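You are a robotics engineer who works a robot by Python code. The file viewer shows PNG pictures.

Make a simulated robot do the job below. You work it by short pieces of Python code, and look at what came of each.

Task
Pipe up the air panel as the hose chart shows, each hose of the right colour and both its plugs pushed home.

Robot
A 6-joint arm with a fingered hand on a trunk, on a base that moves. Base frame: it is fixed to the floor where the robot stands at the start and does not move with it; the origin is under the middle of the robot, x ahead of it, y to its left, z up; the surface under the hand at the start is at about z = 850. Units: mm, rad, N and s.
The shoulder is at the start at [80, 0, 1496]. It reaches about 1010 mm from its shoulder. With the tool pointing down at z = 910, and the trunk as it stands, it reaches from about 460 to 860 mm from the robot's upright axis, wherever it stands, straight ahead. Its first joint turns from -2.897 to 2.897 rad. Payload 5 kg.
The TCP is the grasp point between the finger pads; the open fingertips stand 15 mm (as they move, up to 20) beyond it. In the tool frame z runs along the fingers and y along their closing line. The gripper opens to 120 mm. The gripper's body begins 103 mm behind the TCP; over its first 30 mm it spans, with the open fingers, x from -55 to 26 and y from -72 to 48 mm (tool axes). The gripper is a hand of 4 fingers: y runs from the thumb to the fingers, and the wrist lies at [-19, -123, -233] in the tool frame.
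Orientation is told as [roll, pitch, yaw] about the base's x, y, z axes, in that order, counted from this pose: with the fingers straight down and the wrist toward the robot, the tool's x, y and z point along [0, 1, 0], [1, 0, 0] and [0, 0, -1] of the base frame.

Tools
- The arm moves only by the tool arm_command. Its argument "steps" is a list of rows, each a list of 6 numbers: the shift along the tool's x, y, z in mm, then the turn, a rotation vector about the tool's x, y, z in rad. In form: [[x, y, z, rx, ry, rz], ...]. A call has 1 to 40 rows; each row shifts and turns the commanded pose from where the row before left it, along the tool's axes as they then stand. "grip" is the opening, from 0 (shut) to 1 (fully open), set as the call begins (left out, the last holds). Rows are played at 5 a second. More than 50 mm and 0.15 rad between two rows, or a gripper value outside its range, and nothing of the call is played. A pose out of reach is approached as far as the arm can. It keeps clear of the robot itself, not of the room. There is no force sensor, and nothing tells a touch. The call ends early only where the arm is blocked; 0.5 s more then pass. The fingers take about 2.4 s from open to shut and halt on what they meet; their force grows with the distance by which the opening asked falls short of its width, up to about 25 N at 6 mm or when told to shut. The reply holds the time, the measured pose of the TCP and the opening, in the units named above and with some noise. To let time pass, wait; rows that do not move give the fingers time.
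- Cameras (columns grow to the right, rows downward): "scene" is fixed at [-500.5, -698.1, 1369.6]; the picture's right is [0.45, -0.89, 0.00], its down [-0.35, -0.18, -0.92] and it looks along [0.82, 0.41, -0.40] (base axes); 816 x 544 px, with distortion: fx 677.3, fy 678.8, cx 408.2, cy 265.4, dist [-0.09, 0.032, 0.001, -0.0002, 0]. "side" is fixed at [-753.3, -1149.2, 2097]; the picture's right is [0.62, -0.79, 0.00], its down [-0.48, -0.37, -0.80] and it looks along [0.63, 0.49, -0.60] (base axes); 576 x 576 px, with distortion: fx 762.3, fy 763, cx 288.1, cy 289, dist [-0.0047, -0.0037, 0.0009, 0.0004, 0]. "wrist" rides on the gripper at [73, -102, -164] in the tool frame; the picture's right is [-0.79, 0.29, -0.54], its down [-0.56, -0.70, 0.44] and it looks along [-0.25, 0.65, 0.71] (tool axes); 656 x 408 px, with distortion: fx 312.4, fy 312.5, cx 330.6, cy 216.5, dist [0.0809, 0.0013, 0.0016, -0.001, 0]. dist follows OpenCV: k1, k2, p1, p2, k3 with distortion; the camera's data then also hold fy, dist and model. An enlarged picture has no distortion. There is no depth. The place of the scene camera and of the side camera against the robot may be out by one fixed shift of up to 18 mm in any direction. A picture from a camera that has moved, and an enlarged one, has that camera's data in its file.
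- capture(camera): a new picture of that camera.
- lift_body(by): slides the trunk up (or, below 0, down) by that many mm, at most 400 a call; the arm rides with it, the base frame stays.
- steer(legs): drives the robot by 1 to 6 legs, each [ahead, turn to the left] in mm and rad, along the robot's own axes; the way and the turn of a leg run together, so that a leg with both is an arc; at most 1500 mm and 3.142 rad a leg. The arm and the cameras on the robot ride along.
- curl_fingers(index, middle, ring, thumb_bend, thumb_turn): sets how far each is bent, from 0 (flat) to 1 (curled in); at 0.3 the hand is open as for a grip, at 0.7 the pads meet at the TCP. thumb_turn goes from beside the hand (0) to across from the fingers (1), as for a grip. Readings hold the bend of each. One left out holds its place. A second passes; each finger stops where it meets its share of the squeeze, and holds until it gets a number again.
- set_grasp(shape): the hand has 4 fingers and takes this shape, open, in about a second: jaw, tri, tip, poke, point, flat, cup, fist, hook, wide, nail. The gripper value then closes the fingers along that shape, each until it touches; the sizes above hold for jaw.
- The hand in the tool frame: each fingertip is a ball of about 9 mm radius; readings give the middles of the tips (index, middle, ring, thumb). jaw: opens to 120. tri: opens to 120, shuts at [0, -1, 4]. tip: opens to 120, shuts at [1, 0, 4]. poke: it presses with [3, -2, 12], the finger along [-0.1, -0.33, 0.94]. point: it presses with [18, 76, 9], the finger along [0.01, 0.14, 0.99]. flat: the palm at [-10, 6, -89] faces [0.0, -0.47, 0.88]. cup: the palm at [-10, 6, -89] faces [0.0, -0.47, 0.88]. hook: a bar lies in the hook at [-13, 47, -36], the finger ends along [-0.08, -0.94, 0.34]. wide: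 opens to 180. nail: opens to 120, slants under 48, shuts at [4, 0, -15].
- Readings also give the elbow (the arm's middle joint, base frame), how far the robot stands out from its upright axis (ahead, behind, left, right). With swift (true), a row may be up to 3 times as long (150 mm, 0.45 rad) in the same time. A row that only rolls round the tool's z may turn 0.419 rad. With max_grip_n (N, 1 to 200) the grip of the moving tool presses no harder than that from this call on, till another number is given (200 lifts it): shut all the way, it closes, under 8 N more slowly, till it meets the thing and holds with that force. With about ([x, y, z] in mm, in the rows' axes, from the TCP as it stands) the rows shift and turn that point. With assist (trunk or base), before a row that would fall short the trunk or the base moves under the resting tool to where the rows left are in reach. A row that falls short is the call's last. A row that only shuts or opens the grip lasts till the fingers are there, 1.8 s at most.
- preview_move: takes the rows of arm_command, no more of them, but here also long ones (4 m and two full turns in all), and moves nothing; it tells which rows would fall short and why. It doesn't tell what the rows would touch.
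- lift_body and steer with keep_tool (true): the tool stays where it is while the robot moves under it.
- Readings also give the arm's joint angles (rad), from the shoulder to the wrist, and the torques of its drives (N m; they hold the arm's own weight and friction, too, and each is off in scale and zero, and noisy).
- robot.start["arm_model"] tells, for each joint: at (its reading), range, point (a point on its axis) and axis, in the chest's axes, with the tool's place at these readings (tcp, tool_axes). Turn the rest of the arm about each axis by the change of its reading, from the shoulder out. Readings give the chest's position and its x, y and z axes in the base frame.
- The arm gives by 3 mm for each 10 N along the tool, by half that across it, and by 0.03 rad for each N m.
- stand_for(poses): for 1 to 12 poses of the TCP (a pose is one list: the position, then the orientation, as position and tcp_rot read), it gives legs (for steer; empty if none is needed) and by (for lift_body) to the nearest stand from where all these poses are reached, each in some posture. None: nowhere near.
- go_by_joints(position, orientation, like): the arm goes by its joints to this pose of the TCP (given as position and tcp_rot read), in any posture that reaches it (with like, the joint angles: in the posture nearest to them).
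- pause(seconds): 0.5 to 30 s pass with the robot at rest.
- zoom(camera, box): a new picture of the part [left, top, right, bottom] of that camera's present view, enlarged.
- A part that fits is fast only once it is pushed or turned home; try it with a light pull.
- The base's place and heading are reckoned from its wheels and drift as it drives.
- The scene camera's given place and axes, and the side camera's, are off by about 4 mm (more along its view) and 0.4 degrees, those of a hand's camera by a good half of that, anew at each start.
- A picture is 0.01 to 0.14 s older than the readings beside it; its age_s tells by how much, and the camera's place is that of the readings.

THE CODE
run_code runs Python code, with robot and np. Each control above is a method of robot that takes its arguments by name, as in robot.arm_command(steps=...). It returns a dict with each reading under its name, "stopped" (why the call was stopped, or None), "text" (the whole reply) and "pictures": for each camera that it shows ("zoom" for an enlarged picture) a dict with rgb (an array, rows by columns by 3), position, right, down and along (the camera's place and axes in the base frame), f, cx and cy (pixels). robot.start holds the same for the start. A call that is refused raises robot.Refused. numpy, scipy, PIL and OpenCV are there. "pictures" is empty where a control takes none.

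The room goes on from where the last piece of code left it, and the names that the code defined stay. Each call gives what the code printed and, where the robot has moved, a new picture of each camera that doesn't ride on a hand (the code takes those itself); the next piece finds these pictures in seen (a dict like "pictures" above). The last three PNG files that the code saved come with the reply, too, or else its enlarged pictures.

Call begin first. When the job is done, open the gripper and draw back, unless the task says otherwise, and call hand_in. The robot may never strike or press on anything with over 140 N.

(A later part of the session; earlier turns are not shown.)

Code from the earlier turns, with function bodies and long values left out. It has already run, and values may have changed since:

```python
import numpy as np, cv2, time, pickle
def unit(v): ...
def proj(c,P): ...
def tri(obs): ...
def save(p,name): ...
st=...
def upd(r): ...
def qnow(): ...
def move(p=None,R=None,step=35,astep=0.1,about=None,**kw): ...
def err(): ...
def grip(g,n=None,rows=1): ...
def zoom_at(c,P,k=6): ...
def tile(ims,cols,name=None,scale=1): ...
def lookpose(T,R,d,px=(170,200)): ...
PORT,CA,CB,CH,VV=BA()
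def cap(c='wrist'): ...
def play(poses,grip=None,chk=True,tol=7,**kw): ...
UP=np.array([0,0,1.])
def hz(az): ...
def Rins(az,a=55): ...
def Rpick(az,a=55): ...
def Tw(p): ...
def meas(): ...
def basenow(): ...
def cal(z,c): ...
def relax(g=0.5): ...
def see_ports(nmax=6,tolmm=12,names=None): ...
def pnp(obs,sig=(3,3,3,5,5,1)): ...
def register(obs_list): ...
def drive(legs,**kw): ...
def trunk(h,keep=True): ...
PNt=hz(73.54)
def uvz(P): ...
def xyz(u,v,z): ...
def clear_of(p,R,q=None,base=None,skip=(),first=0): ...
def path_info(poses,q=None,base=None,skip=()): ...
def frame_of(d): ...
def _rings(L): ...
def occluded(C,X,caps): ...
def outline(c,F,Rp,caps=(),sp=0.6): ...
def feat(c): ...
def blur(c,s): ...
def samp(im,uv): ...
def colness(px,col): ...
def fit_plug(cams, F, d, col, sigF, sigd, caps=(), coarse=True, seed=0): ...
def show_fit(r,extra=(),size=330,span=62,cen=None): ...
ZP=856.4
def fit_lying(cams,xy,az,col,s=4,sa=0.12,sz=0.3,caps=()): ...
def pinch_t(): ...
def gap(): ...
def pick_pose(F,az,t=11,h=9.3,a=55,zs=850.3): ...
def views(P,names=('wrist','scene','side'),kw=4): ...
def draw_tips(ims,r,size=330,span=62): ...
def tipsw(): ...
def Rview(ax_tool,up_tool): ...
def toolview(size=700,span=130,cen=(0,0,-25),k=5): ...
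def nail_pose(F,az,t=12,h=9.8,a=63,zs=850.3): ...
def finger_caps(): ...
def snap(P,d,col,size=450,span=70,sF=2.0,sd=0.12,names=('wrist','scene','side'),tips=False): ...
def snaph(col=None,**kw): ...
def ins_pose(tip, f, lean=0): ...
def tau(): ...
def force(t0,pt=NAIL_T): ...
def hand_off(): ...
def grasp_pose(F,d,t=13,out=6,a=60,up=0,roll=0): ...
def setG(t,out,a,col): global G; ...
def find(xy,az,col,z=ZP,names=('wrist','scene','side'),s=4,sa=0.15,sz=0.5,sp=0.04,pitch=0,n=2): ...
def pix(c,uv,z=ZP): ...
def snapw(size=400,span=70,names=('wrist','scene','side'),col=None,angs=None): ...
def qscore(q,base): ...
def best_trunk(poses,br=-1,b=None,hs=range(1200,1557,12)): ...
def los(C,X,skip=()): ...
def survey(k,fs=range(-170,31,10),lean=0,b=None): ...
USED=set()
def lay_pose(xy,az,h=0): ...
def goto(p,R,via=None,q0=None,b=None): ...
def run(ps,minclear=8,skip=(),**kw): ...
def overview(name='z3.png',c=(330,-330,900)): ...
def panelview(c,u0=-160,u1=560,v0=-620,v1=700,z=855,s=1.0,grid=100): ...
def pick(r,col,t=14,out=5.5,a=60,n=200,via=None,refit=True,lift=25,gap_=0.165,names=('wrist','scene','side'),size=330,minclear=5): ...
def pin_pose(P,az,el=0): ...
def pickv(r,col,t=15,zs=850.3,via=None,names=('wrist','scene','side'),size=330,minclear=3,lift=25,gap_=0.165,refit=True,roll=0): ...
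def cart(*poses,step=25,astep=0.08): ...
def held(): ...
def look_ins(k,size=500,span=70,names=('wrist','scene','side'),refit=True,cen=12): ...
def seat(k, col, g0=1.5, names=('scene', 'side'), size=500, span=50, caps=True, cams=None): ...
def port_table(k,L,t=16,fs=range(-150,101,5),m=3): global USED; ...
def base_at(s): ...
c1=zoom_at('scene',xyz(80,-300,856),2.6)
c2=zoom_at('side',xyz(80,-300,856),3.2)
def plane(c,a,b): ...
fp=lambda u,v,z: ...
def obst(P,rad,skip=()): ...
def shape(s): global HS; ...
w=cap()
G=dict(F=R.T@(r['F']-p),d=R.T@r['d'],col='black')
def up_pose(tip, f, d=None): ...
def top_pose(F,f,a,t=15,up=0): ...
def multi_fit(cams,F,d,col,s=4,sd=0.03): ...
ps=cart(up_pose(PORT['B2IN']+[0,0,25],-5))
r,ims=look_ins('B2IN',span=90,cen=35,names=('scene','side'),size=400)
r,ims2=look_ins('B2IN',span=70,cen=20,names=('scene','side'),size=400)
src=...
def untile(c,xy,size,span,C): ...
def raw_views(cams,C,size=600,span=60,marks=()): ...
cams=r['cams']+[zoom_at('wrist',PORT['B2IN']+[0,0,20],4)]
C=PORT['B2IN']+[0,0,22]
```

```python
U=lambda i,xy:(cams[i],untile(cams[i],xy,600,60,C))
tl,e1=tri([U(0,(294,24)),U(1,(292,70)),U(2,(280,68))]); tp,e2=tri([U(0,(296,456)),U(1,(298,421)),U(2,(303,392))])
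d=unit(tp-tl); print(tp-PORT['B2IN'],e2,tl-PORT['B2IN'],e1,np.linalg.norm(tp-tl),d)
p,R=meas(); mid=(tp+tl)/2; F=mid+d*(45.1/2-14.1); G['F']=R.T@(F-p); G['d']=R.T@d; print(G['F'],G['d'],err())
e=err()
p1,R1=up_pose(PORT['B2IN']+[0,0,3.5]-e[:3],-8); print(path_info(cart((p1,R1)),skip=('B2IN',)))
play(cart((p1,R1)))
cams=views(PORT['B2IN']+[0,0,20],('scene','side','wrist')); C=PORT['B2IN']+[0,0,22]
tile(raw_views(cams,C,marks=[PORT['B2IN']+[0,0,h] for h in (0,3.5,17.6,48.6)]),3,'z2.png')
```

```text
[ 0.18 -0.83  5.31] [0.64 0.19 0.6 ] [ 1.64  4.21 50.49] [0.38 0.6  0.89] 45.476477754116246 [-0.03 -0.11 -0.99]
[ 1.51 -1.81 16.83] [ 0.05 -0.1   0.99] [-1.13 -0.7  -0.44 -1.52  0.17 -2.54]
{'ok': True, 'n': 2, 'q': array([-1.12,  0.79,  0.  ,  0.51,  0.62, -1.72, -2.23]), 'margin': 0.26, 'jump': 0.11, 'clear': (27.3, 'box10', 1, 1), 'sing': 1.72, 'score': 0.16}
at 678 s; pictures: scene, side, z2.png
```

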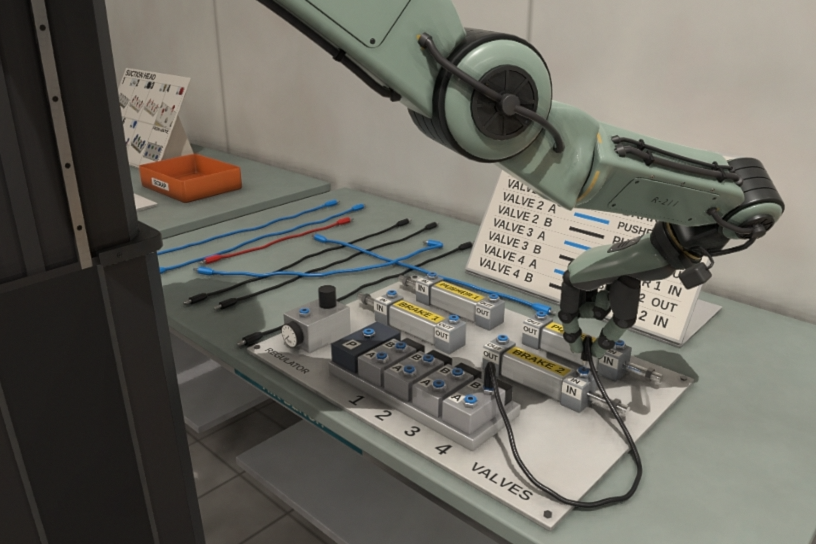

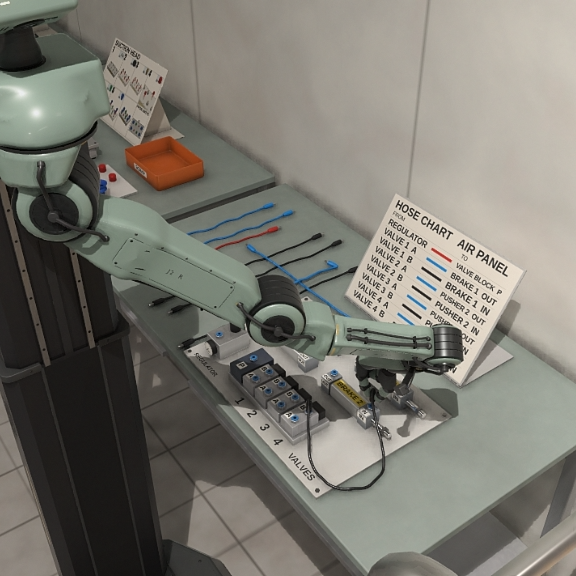

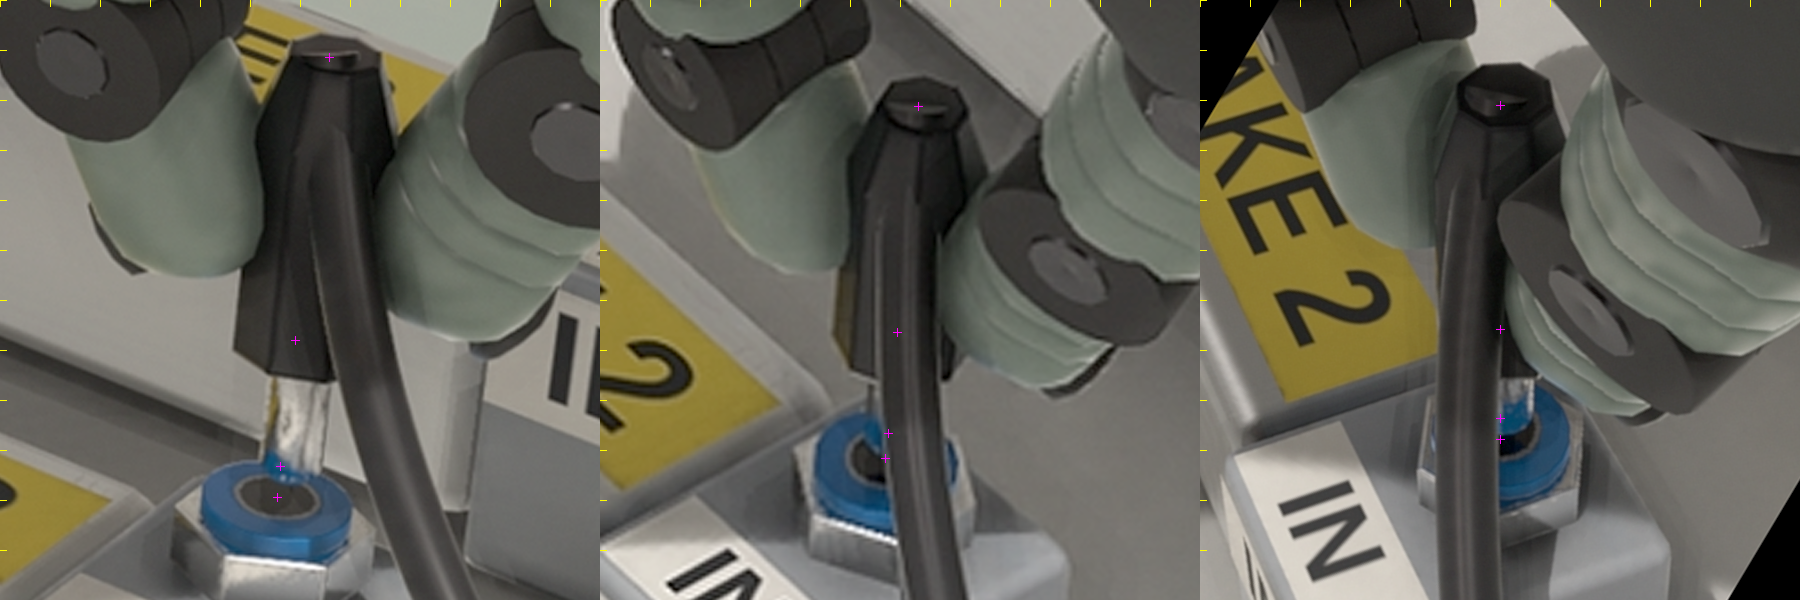

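```python
src='''
def push(h0,depth=None,fmax=19,verbose=True):
    # h0: height of the pin's tip over the mouth now; depth: stop there (part way) instead of going home
    pt=G['F']-14*unit(G['d']); zt=lambda:(meas()[0]+meas()[1]@pt)[2]
    z0=zt(); move(st.p+[0,0,-1.0]); t0=tau(); log=[]; ok=False
    for i in range(22):
        dep=z0-zt()-h0
        move(st.p+[0,0,-2.0 if not log or log[-1][1]<13 else -1.3],tol=14); f=force(t0,pt); dep=z0-zt()-h0
        log.append((round(float(dep),1),round(float(f[2]),1),round(float(f[0]),1),round(float(f[1]),1),st.r['gripper_width']))
        if st.r['gripper_width']<1.2: print('plug slipped'); break
        if dep<5 and f[2]>8: print('caught at the mouth'); break
        if depth is not None and dep>=depth: ok=True; break
        if f[2]>fmax or np.linalg.norm(err()[:3])>8.6: ok=dep>11; break
        if dep>18.5: print('went too far'); break
    if verbose: print(log)
    st.t0=t0; return ok
'''
exec(src); open('libM.py','w').write(src)
move(st.p+[-0.38,0.7,0]); print(push(3.3))
r,ims=seat('B2IN','black',1.3,size=450,span=70); tile(ims,2,'z2.png')
```

```text
Traceback (most recent call last):
  File "code123", line 19, in <module>
    move(st.p+[-0.38,0.7,0]); print(push(3.3))
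                                    ~~~~^^^^^
MoveErr: not reachable (False, 0, array([-1.12,  0.91,  0.  ,  0.21,  0.61, -1.57, -2.34]), 9, 0) of 1
at 682 s; pictures: scene, side
```

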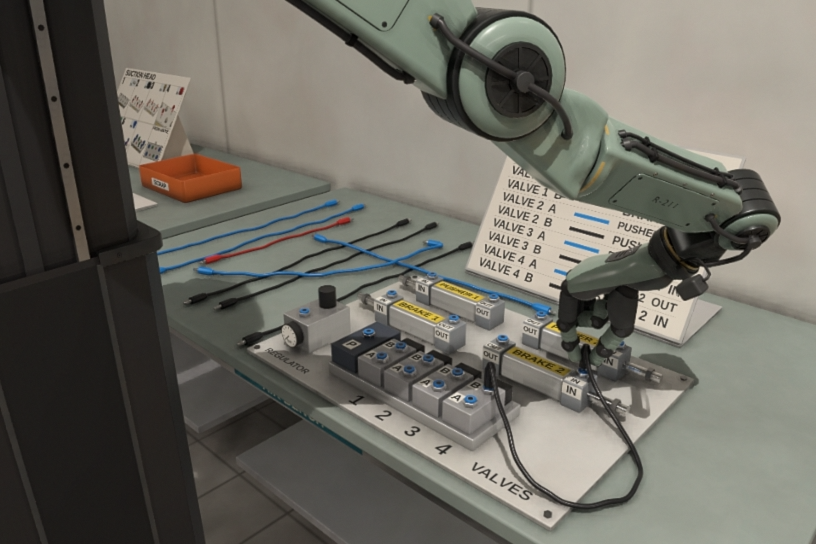

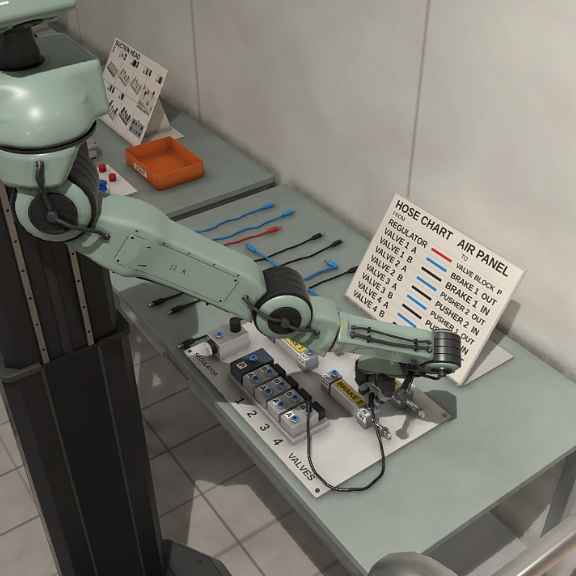

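```python
p,R=meas(); print('tip est',p+R@(G['F']+14.1*G['d'])-PORT['B2IN'],err(),st.r['gripper_width'],qnow())
g=(p+R@G['F']-PORT['B2IN'])[2]
r,ims=seat('B2IN','black',g,size=450,span=70); tile(ims,2,'z2.png')
```

```text
tip est [-2.06  0.24 -7.74] [-2.75 -1.05  3.31 -3.29  1.8   3.95] 5.0 [-1.12  0.84  0.    0.38  0.61 -1.65 -2.29]
B2IN gap 5.84 tilt [ 1.31 -0.69] off [-0.01  0.02]
at 682 s; pictures: z2.png
```

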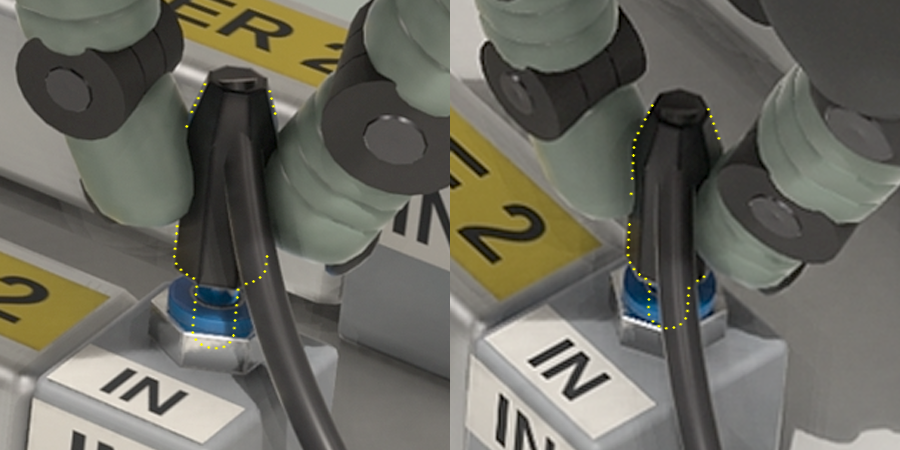

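```python
t0=tau()
for i in range(4):
    upd(robot.lift_body(by=-3.0)); st.p=st.p+[0,0,-3]; f=force(t0,G['F']); print(st.r['text'][:40].replace('\n',' '),st.r['stopped'],basenow()[3],err()[:3],f,st.r['gripper_width'],end=' ')
    r,ims=seat('B2IN','black',max(r['gap']-1.7,1.2),size=450,span=70)
    if f[2]>15: break
tile(ims,2,'z2.png')
```

```text
time: 683.1 position: [280.4, -576.5, 92 None 1546.0 [-0.55 -1.33  4.51] [-0.67  1.02  2.56] 5.0 B2IN gap 4.64 tilt [-0.23  0.09] off [ 0.   -0.01]
time: 683.8 position: [280.4, -576.6, 92 None 1542.9 [-0.55 -1.43  3.01] [-0.94  1.    1.74] 5.0 B2IN gap 1.05 tilt [-0.41 -0.49] off [ 0.01 -0.01]
time: 684.5 position: [280.5, -576.1, 92 None 1540.2 [-0.45 -0.93  5.61] [-0.79  0.98  4.45] 5.1 B2IN gap 0.65 tilt [0.73 0.35] off [-0.   -0.01]
time: 685.0 position: [280.5, -576.4, 92 None 1537.9 [-0.45 -1.23  8.11] [-1.96  1.95  9.63] 5.4 B2IN gap 0.40 tilt [ 0.07 -0.07] off [-0. -0.]
at 685 s; pictures: scene, side, z2.png
```

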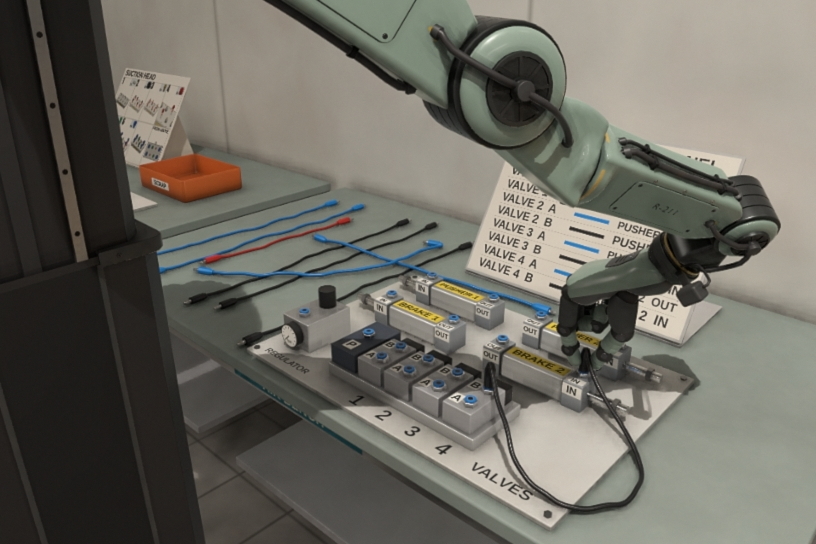

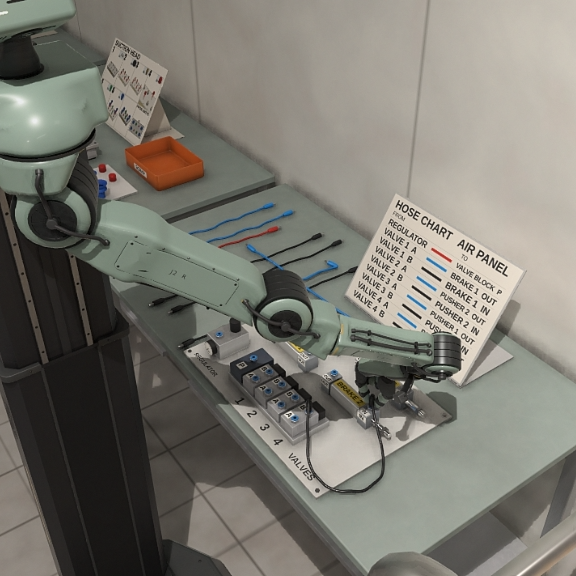

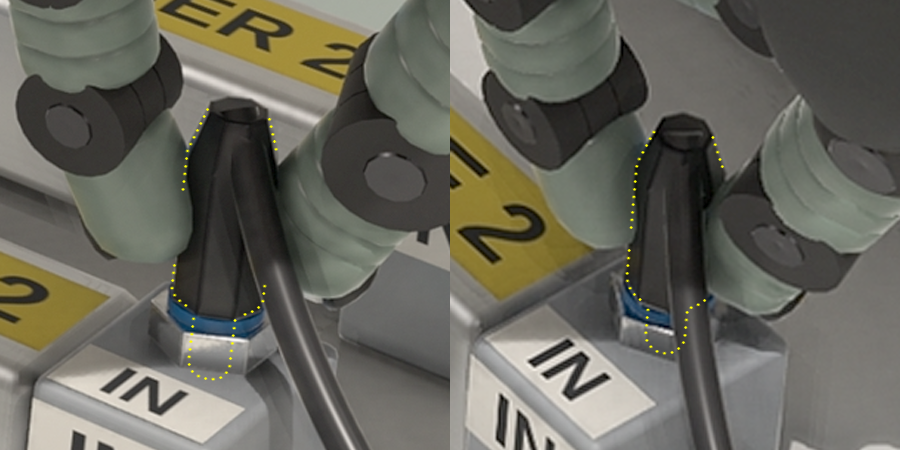

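```python
move(st.p+[0,0,6],tol=14); grip(0.22,rows=5); move(st.p+[0,0,35],step=12); move(st.p+[0,0,70],step=25); relax(0.9); USED.add('B2IN')
run(goto(xyz(120,-100,1100),Rins(-106,5)))
ra,i1=seat('B2IN','black',0.5,size=400,caps=False); rb,i2=seat('4B','black',1.0,size=400,caps=False); tile(i1+i2,4,'z2.png')
c1=zoom_at('side',np.array([520,20,856.]),2.2); save(panelview(c1,u0=-120,u1=660,v0=-100,v1=800,z=853,s=1.3,grid=100),'z1.png')
```

```text
Traceback (most recent call last):
  File "code126", line 1, in <module>
    move(st.p+[0,0,6],tol=14); grip(0.22,rows=5); move(st.p+[0,0,35],step=12); move(st.p+[0,0,70],step=25); relax(0.9); USED.add('B2IN')
                                                                               ~~~~^^^^^^^^^^^^^^^^^^^^^^^
MoveErr: not reachable (False, 2, array([-1.12,  0.7 ,  0.  ,  0.98,  0.69, -2.01, -2.  ]), np.float64(0.04468861133945756), np.float64(0.10646699644076962)) of 3
at 688 s; pictures: scene, side
```

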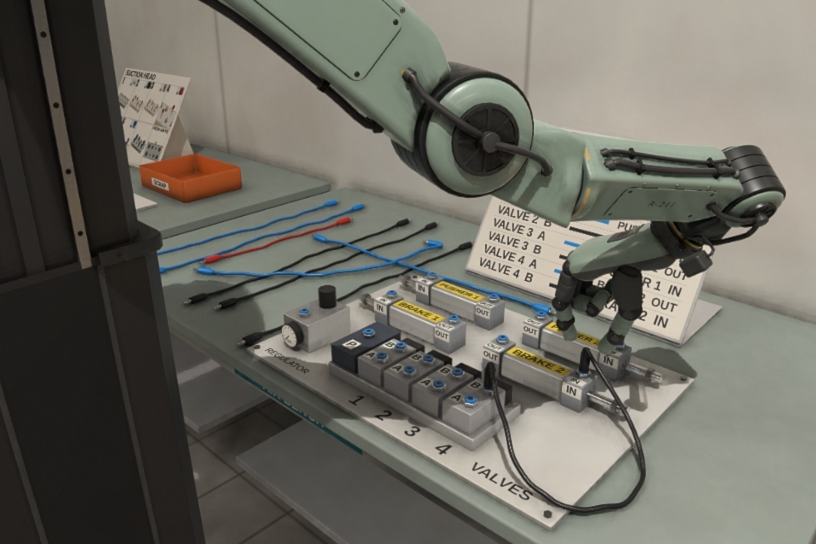

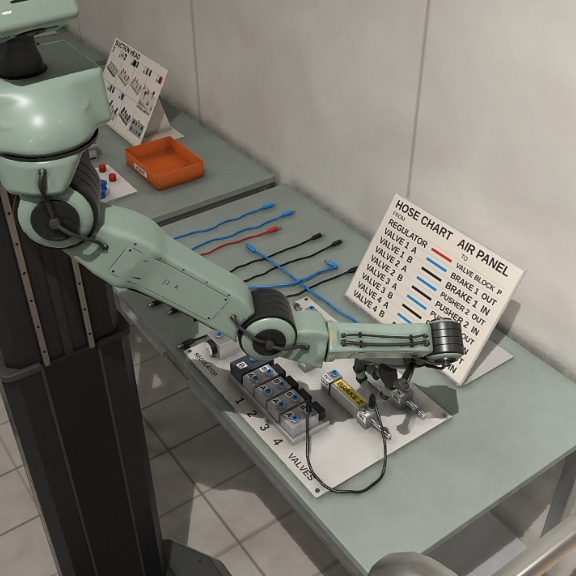

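```python
USED.add('B2IN'); relax(0.9)
move(st.p+[0,0,30],step=15)
run(goto(xyz(60,-120,1120),Rins(-106,5),via=[(st.p+[0,0,25],Rins(-50,5))]))
ra,i1=seat('B2IN','black',0.5,size=400,caps=False); rb,i2=seat('4B','black',1.0,size=400,caps=False); tile(i1+i2,4,'z2.png')
c1=zoom_at('side',np.array([520,20,856.]),2.2); save(panelview(c1,u0=-120,u1=660,v0=-100,v1=800,z=853,s=1.3,grid=100),'z1.png')
```

```text
{'ok': True, 'n': 21, 'q': array([-1.42,  0.04,  0.  ,  2.35,  0.03, -1.74, -0.18]), 'jump': 0.11, 'clear': (26.1, 'B2IN', 1, 0), 'score': 0.08}
B2IN gap 1.35 tilt [2.04 1.21] off [-0.02  0.05]
4B gap 1.30 tilt [1.81 1.12] off [ 0.02 -0.02]
at 694 s; pictures: scene, side, z2.png, z1.png
```

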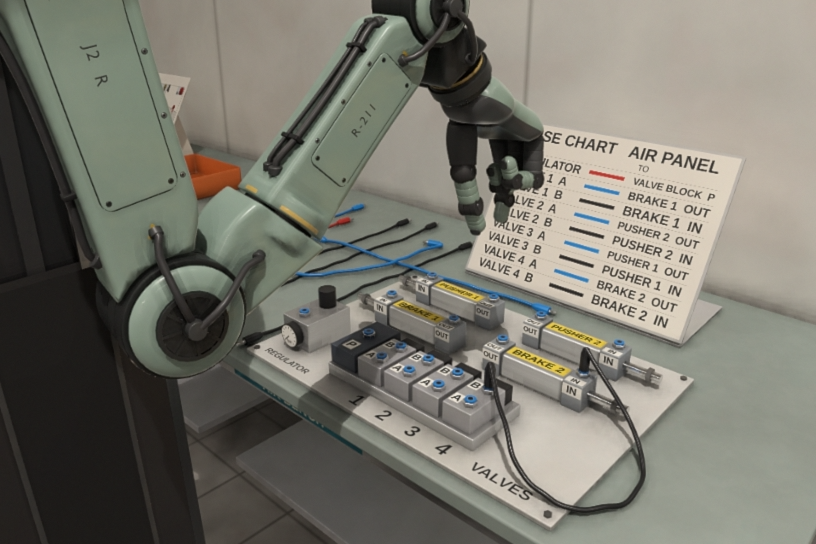

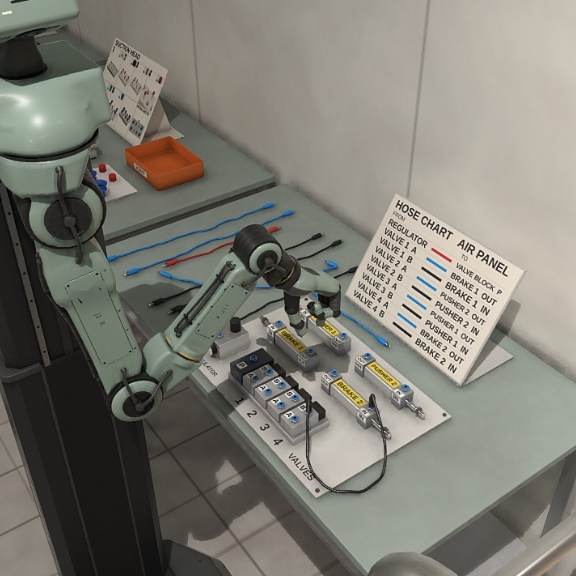

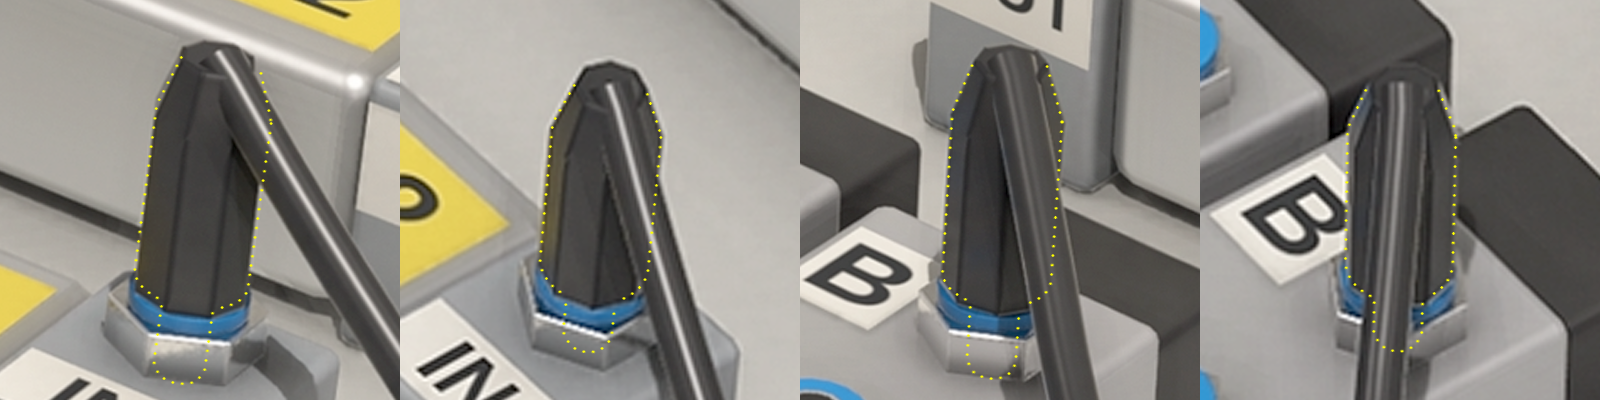

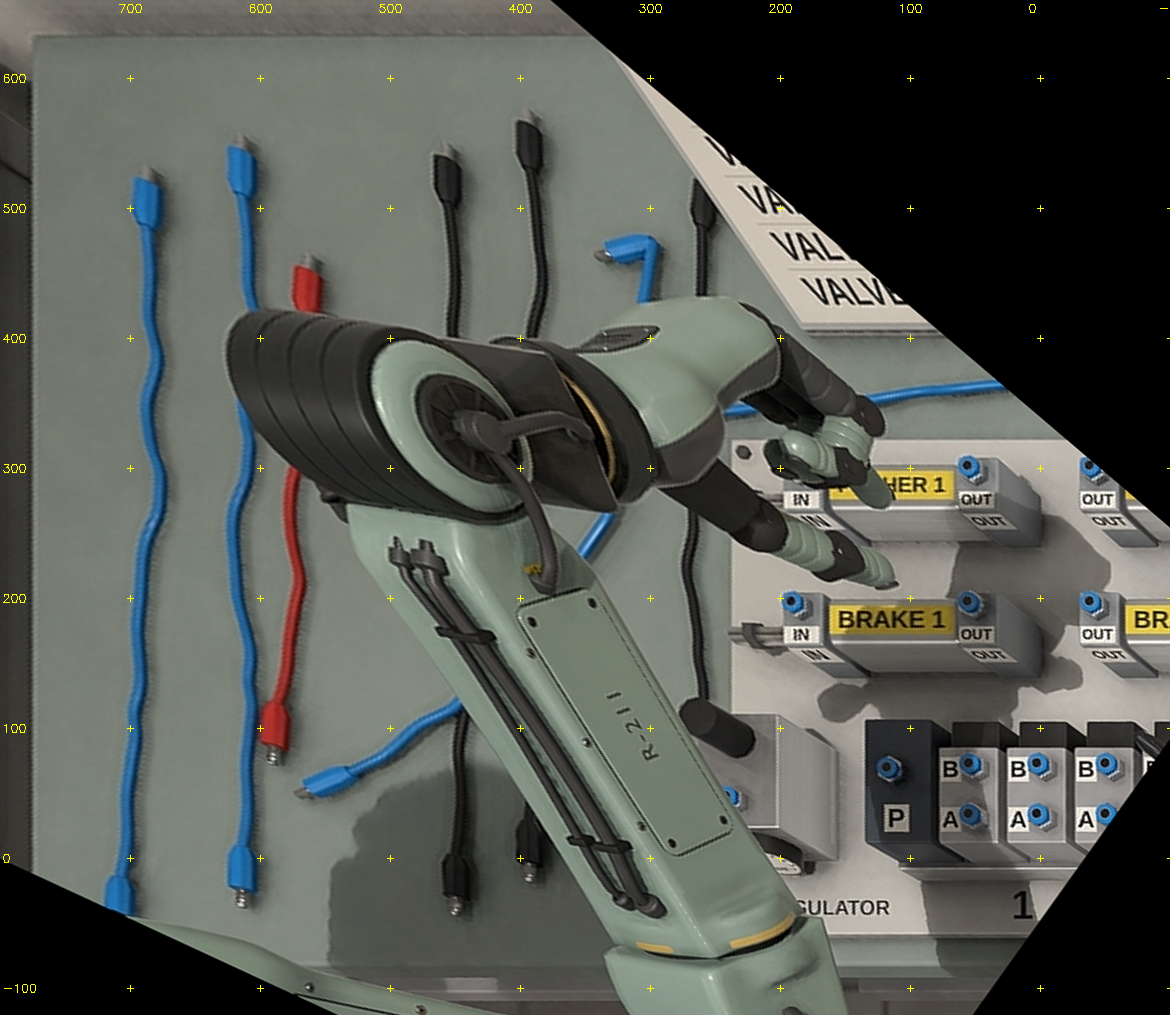

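```python
src='''
def base_v(b=None):
    b=basenow() if b is None else b; return uvz([b[0],b[1],0])[1]
def base_to(v,h=None):
    b=basenow(); hd=np.array([np.cos(b[2]),np.sin(b[2])]); s=(v-base_v())/(hd@PNt[:2])
    return (b[0]+s*hd[0],b[1]+s*hd[1],b[2],b[3] if h is None else h),s
def slide(v,keep=False):
    assert -80<=v<=420
    s=base_to(v)[1]
    if abs(s)>5: drive([[float(s),0]],keep_tool=keep)
def stands(poses,vs=range(-50,421,78),br=-1):
    return ' | '.join('v%d %.2f@%d'%(v,*best_trunk(poses,br,base_to(v)[0],range(1190,1557,24))) for v in vs)
def reg(n=5):
    obs=see_ports(n,tolmm=14)
    if len(obs)>=2: register([obs])
    else: print('no registration',len(obs))
'''
exec(src); open('libN.py','w').write(src)
shape('nail'); grip(0.165,rows=3)
slide(380)
p,R=lookpose(xyz(120,60,907),Rins(-106,10),330,px=(180,170)); print(uvz(p))
run(goto(p,R)); reg()
r=find(xyz(55,555,ZP),95,'blue',names=('scene','side'),s=6); tile(show_fit(r,size=400,span=110),2,'z1.png'); rU=r; print(uvz(r['F']))
print(stands([grasp_pose(r['F'],r['d'],15,2.9,90,up=u) for u in (0,70)]))
```

```text
[-54.5, 143.5, -1.887] None 
[  41.19  -56.9  1033.15]
{'ok': True, 'n': 12, 'q': array([-0.73,  0.21,  0.  ,  1.82,  0.38, -1.48, -0.86]), 'jump': 0.07, 'clear': (122.9, '2B', 0, 11), 'score': 0.24}
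reg [ 211.26 -388.8  1032.3 ] [ 1.12 -0.64  6.73  3.69  1.52 -0.63] 0.11
T [0.95 4.63 0.  ] 12.7
found [395.14 194.44 856.44] az 98.7 pitch 1.4 [(150, 155), (23, 147)]
[ 51.92 553.61 856.44]
v-50 0.14@1334 | v28 0.01@1190 | v106 -0.13@1190 | v184 -0.19@1190 | v262 -0.02@1502 | v340 0.16@1526 | v418 0.27@1526
at 703 s; pictures: scene, side, z1.png
```

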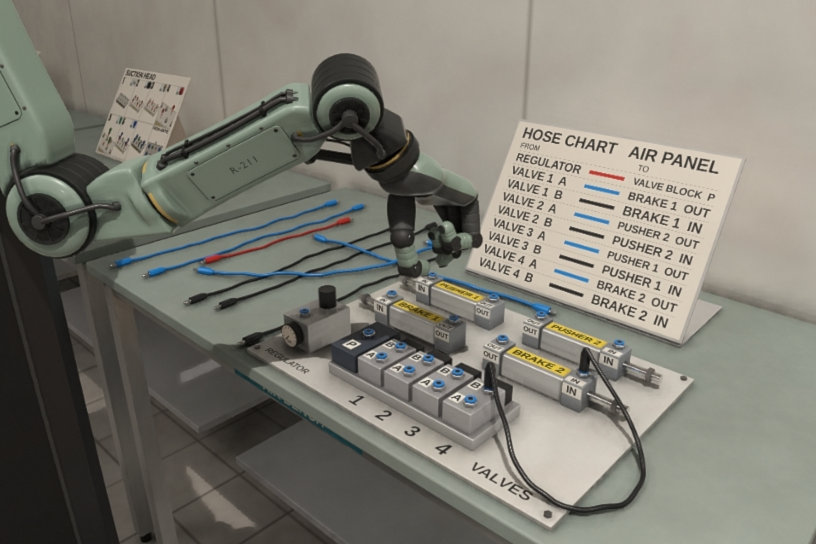

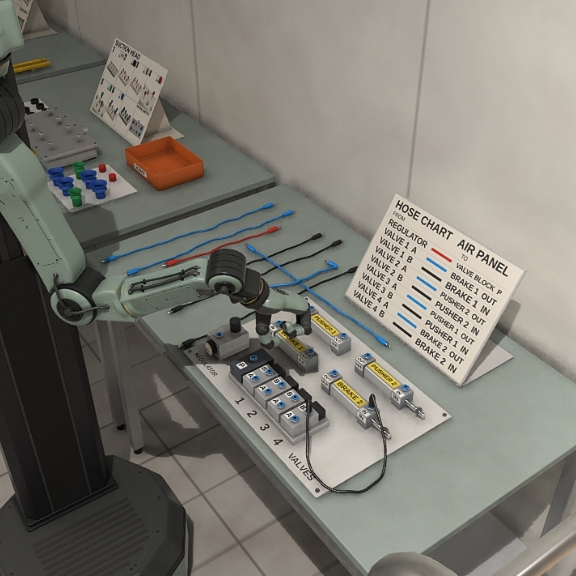

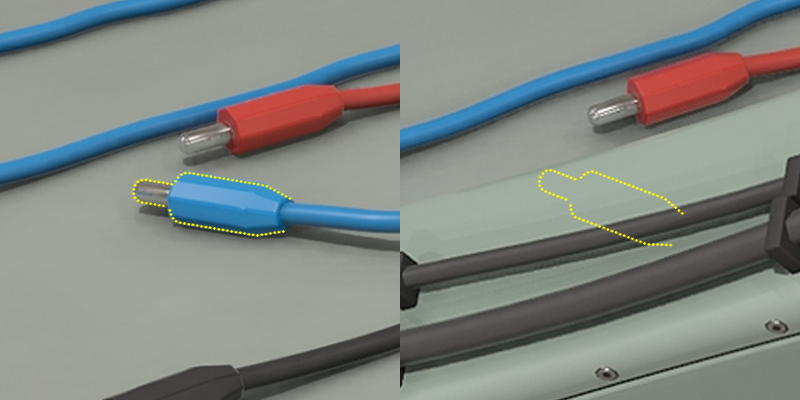

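```python
def bline(u,v,hd): P=xyz(u,v,0); return (P[0],P[1],np.radians(hd),1500)
Gs=dict(G); setG(15,4,86,'x')
ph={'A':[grasp_pose(rU['F'],rU['d'],15,2.9,90,up=u) for u in (0,70)],
'B99':[grasp_pose(xyz(-150,520,865),hz(99),15,2.9,90)],'B50':[grasp_pose(xyz(-150,520,865),hz(50),15,2.9,90)],
'C':[top_pose(xyz(-125,510,815),-150,30,up=u) for u in (0,120)],
'C690':[top_pose(xyz(-125,690,815),-150,30,up=u) for u in (0,120)],
'C270':[top_pose(xyz(-125,270,815),-150,30,up=u) for u in (0,120)],
'rev450':[grasp_pose(xyz(u,450,857),hz(-16),15,2.9,90,up=20) for u in (10,-140)],
'rev690':[grasp_pose(xyz(u,690,857),hz(-16),15,2.9,90,up=20) for u in (10,-140)],
'B2OUT':[top_pose(PORT['B2OUT'],-125,30,up=u) for u in (-8,90)],
'P2IN':[top_pose(PORT['P2IN'],-125,30,up=u) for u in (-8,90)],
'P1IN':[top_pose(PORT['P1IN'],-125,30,up=u) for u in (-8,90)],
'E':[grasp_pose(xyz(300,400,857),hz(60),15,2.9,90,up=u) for u in (0,70)],
'4A':[ins_pose(PORT['4A']+[0,0,u],-78,2) for u in (-22,60)],'1B':[ins_pose(PORT['1B']+[0,0,u],-95,2) for u in (-22,60)],'P':[ins_pose(PORT['P']+[0,0,u],-65,2) for u in (-22,60)]}
G=Gs
cands=[(-373,v,-106.5) for v in (100,250,400)]+[(-272-0.277*v,v,-91) for v in (100,250,400,550,700,850)]
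print(' '*7,*['%11s'%('%d,%d'%c[:2]) for c in cands])
for k,ps in ph.items(): print('%7s'%k,*['%6.2f@%d'%best_trunk(ps,-1,bline(*c),range(1190,1557,24)) for c in cands])
```

```text
-373,100    -373,250    -373,400    -299,100    -341,250    -382,400    -424,550    -465,700    -507,850
      A  -0.11@1190  -0.05@1502   0.24@1526  -0.19@1214   0.13@1502   0.28@1526   0.34@1382   0.58@1526   0.60@1502
    B99  -0.15@1478   0.15@1550   0.54@1550  -0.04@1478   0.25@1550   0.60@1550   0.02@1454   0.13@1334   0.57@1550
    B50  -0.31@1214  -0.05@1550   0.12@1550  -0.40@1214   0.08@1550   0.34@1550   0.55@1550  -0.07@1310   0.31@1358
      C  -0.46@1334  -0.50@1454  -0.25@1550  -0.46@1406  -0.38@1526  -0.26@1550  -0.02@1550   0.27@1526   0.34@1526
   C690  -9.00@1550  -0.50@1262  -0.40@1526  -9.00@1550  -0.52@1310  -0.27@1526  -0.21@1550  -0.02@1550   0.29@1550
   C270  -0.32@1526  -0.16@1550   0.14@1550  -0.40@1550  -0.24@1550   0.14@1550   0.13@1502   0.36@1526   0.73@1454
 rev450  -0.36@1454  -0.28@1550  -0.07@1550  -0.42@1526  -0.15@1550  -0.08@1550   0.21@1550   0.16@1406   0.42@1430
 rev690  -9.00@1550  -0.51@1262  -0.58@1454  -9.00@1550  -0.34@1358  -0.36@1454  -0.09@1550   0.07@1550   0.27@1550
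  B2OUT   0.27@1550   0.48@1550   0.59@1550   0.30@1550   0.41@1550   0.58@1550   0.48@1454  -9.00@1550  -9.00@1550
   P2IN   0.61@1550   0.54@1502   0.40@1382   0.48@1550   0.57@1526   0.39@1406  -9.00@1550  -9.00@1550  -9.00@1550
   P1IN   0.31@1478   0.40@1526   0.60@1550   0.26@1550   0.47@1550   0.64@1550   0.55@1478   0.26@1310  -9.00@1550
      E   0.31@1382   0.30@1502   0.42@1526   0.26@1526   0.38@1550   0.51@1526   0.43@1502   0.30@1382  -9.00@1550
     4A   0.08@1334   0.02@1238   0.44@1286  -0.08@1382  -0.12@1214   0.43@1286   0.61@1190   0.15@1190  -9.00@1550
     1B   0.40@1406   0.33@1406   0.18@1286   0.45@1550   0.23@1382   0.11@1262   0.40@1214   0.40@1190   0.15@1190
      P   0.58@1502   0.03@1310   0.02@1238   0.54@1550  -0.05@1310  -0.03@1214   0.44@1286   0.52@1190   0.05@1190
at 703 s; pictures: none, as the robot has not moved
```

```python
trunk(1526)
ims=pickv(rU,'blue',t=15,via=[(xyz(60,250,1050),Rpick(60,90)),grasp_pose(rU['F'],rU['d'],15,2.9,90,up=90)],names=('wrist','scene'))
tile(ims,4,'z1.png')
```

```text
{'ok': True, 'n': 25, 'q': array([-2.06, -0.03,  0.  ,  1.66, -0.03, -0.98,  0.04]), 'jump': 0.1, 'clear': (23.4, 'table', 0, 24), 'score': 0.22}
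found [396.19 193.75 856.8 ] az 96.2 pitch 1.6 [(110, 126), (105, 122)]
touch at -0.7 [-0.78  0.49  1.5 ] [-1.82 -0.49  4.53]
width 7.9 6.4
{'t': 14.5, 'out': 3.3, 'a': 87.0, 'yaw': 0.0} [(88, 125), (42, 46)] y -2.6 w 6.4 t 719.0
at 719 s; pictures: scene, side, z1.png
```

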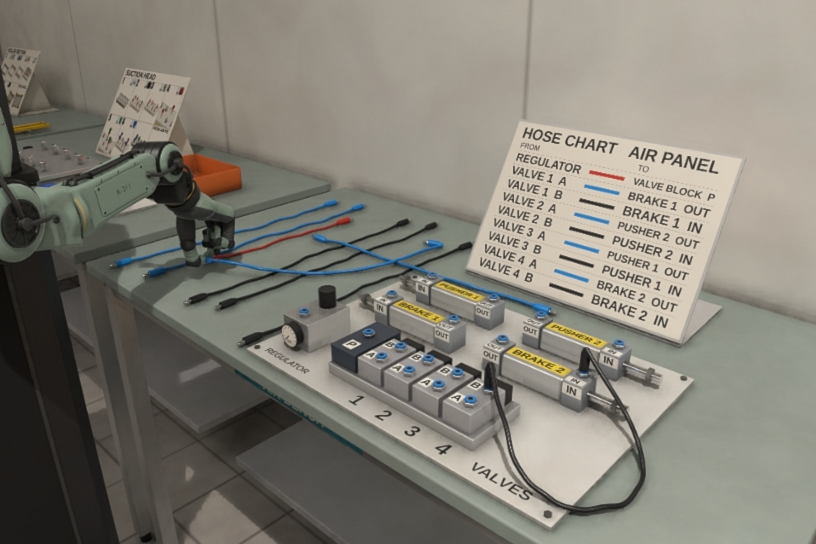

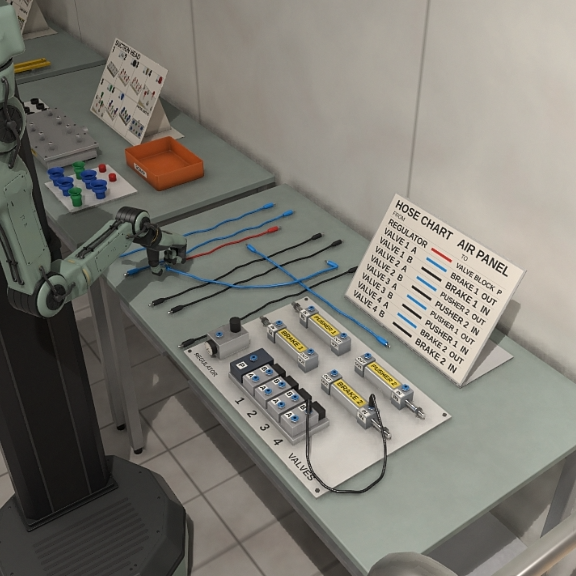

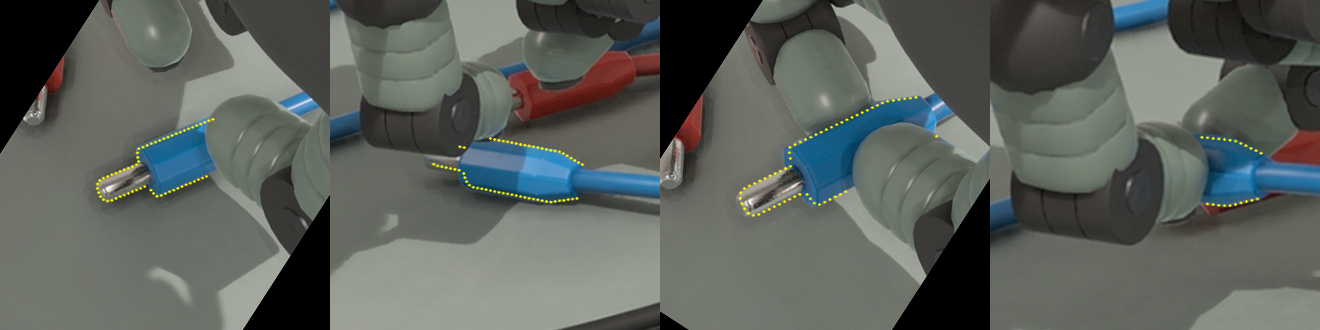

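```python
print(uvz([*basenow()[:2],0]),basenow()[3])
for az in (20,50,75,96,120,140,163):
    ps=cart(lay_pose(xyz(-20,430,0),(96+az)/2,70),lay_pose(xyz(-150,315,0),az,40),lay_pose(xyz(-150,315,0),az,5))
    i=path_info(ps); print(az,{k:i.get(k) for k in ('ok','score','clear','q')})
for f in (-196,-170,-150,-130,-40,-16,10):
    for a in (15,35): print(f,a,stands([top_pose(xyz(-120,315,815),f,a,up=u) for u in (0,100)],vs=(300,380,420)),clear_of(*top_pose(xyz(-120,315,815),f,a)))
```

```text
[-368.21  378.98    0.  ] 1528.1
20 {'ok': True, 'score': 0.26, 'clear': (28.8, 'table', 0, 0), 'q': array([-2.24, -0.59,  0.  ,  2.01, -0.65, -1.43,  1.71])}
50 {'ok': True, 'score': 0.27, 'clear': (29.9, 'table', 2, 16), 'q': array([-1.8 , -0.7 ,  0.  ,  2.05, -0.44, -0.83,  0.85])}
75 {'ok': True, 'score': 0.27, 'clear': (22.3, 'table', 2, 16), 'q': array([-1.24, -0.66,  0.  ,  2.04,  0.36, -0.81, -0.53])}
96 {'ok': True, 'score': 0.02, 'clear': (20.4, 'table', 2, 16), 'q': array([-1.05, -0.56,  0.  ,  2.  ,  0.59, -1.13, -1.08])}
120 {'ok': True, 'score': -0.01, 'clear': (21.9, 'table', 9, 16), 'q': array([-1.04, -0.43,  0.  ,  1.93,  0.65, -1.43, -1.41])}
140 {'ok': True, 'score': 0.08, 'clear': (23.7, 'table', 9, 16), 'q': array([-1.1 , -0.33,  0.  ,  1.86,  0.64, -1.63, -1.62])}
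163 {'ok': True, 'score': 0.07, 'clear': (27.0, 'table', 11, 17), 'q': array([-1.21, -0.22,  0.  ,  1.78,  0.6 , -1.82, -1.84])}
-196 15 v300 -0.30@1550 | v380 -0.20@1550 | v420 -0.13@1550 (12.1, 'table', 2)
-196 35 v300 -0.43@1550 | v380 -0.36@1550 | v420 -0.31@1550 (3.9, 'table', 3)
-170 15 v300 -0.13@1550 | v380 0.01@1550 | v420 0.11@1550 (-1.2, 'table', 2)
-170 35 v300 -0.29@1550 | v380 -0.19@1550 | v420 -0.12@1550 (-8.7, 'table', 2)
-150 15 v300 0.05@1550 | v380 0.23@1550 | v420 0.34@1550 (-6.6, 'table', 2)
-150 35 v300 -0.15@1550 | v380 -0.02@1550 | v420 0.06@1550 (-11.4, 'table', 2)
-130 15 v300 0.27@1550 | v380 0.39@1550 | v420 0.36@1550 (-6.7, 'table', 2)
-130 35 v300 0.02@1550 | v380 0.18@1550 | v420 0.28@1550 (-11.4, 'table', 2)
-40 15 v300 0.36@1550 | v380 0.06@1502 | v420 -0.06@1382 (12.8, 'table', 9)
-40 35 v300 0.23@1526 | v380 0.14@1478 | v420 -0.17@1430 (20.6, 'table', 9)
-16 15 v300 0.26@1502 | v380 0.07@1502 | v420 0.05@1550 (23.0, 'table', 9)
-16 35 v300 0.30@1526 | v380 -0.13@1406 | v420 -0.19@1334 (35.0, 'table', 9)
10 15 v300 0.12@1550 | v380 -0.06@1550 | v420 -0.14@1550 (10.5, 'table', 3)
10 35 v300 0.14@1550 | v380 0.01@1550 | v420 -0.07@1550 (17.3, 'table', 3)
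at 719 s; pictures: none, as the robot has not moved
```

```python
run(cart(lay_pose(xyz(-20,450,0),86,60),lay_pose(xyz(-155,350,0),76,30),lay_pose(xyz(-155,350,0),76,-2),step=20),10); held()
overview(c=xyz(50,330,870)); save(cap(),'z1.png')
```

```text
{'ok': True, 'n': 18, 'q': array([-1.55, -0.68,  0.  ,  2.02,  0.13, -0.71, -0.13]), 'jump': 0.09, 'clear': (22.6, 'table', 9, 17), 'score': 0.27}
at 726 s; pictures: scene, side, z3.png, z1.png
```

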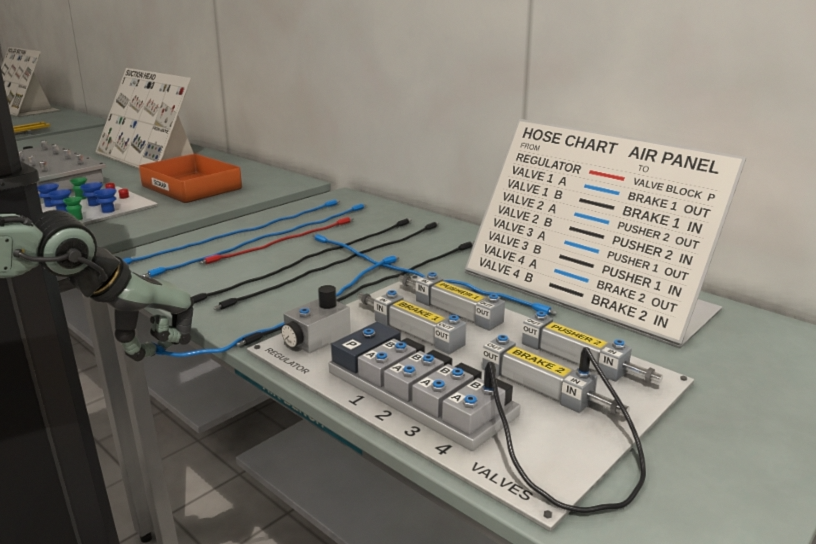

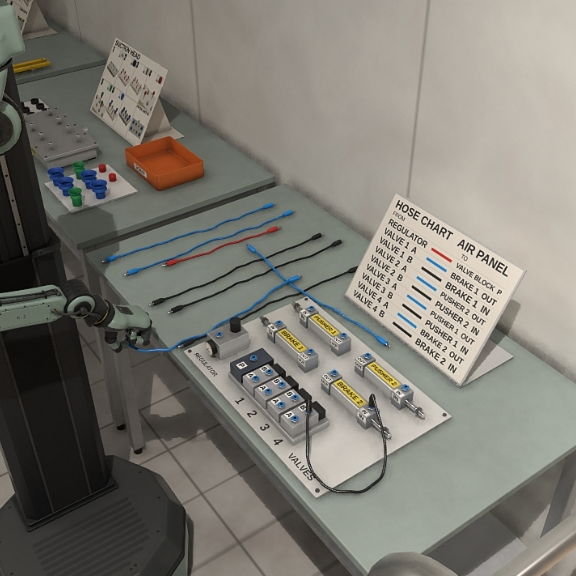

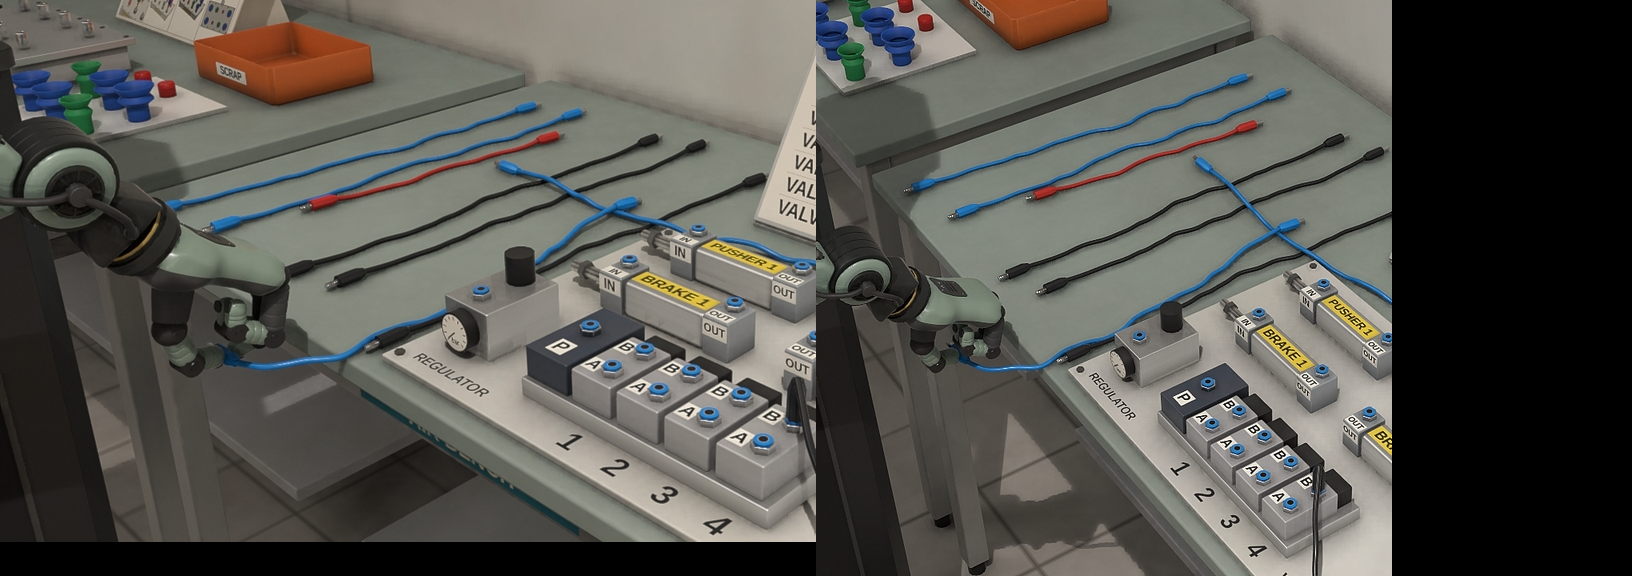

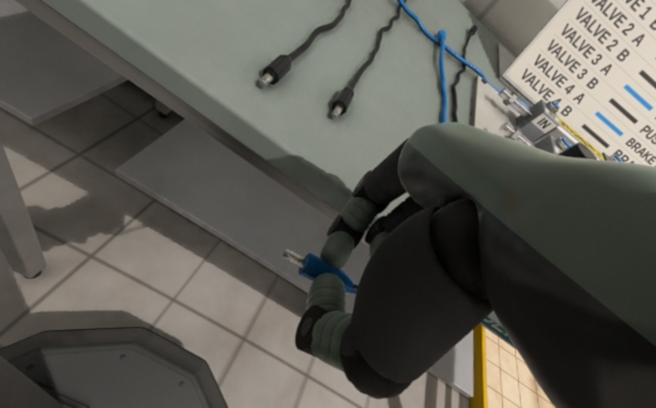

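```python
run(cart(lay_pose(xyz(-178,305,0),135,-8),step=15),10); held()
grip(0.25,rows=6); move(st.p+[0,0,110],step=25); shape('tip'); grip(0.26,rows=4)
c1=zoom_at('scene',xyz(-150,290,820),4); c2=zoom_at('side',xyz(-150,290,820),5); w=cap(); tile([c1,c2,w],2,'z1.png')
```

```text
{'ok': True, 'n': 13, 'q': array([-0.98, -0.39,  0.  ,  1.87,  0.64, -1.61, -1.68]), 'jump': 0.31, 'clear': (20.7, 'table', 9, 3), 'score': -0.05}
Traceback (most recent call last):
  File "code133", line 1, in <module>
    run(cart(lay_pose(xyz(-178,305,0),135,-8),step=15),10); held()
    ~~~^^^^^^^^^^^^^^^^^^^^^^^^^^^^^^^^^^^^^^^^^^^^^^^^^^^
MoveErr: would fall short: row 8, 9, 10, 11, 12, 13 (row 8: the arm would meet the robot's body; short by 2.0 mm and 0.07 rad; another posture of the arm reaches the last pose; with assist the robot looks for a place from which the rows are in reach)
fingertips at the last pose, as now bent (base frame): [[122.0, 15.0, 851.0], [125.0, -9.0, 904.0], [139.0, -26.0, 911.0], [105.0, -3.0, 852.0]]
at 729 s; pictures: scene, side
```

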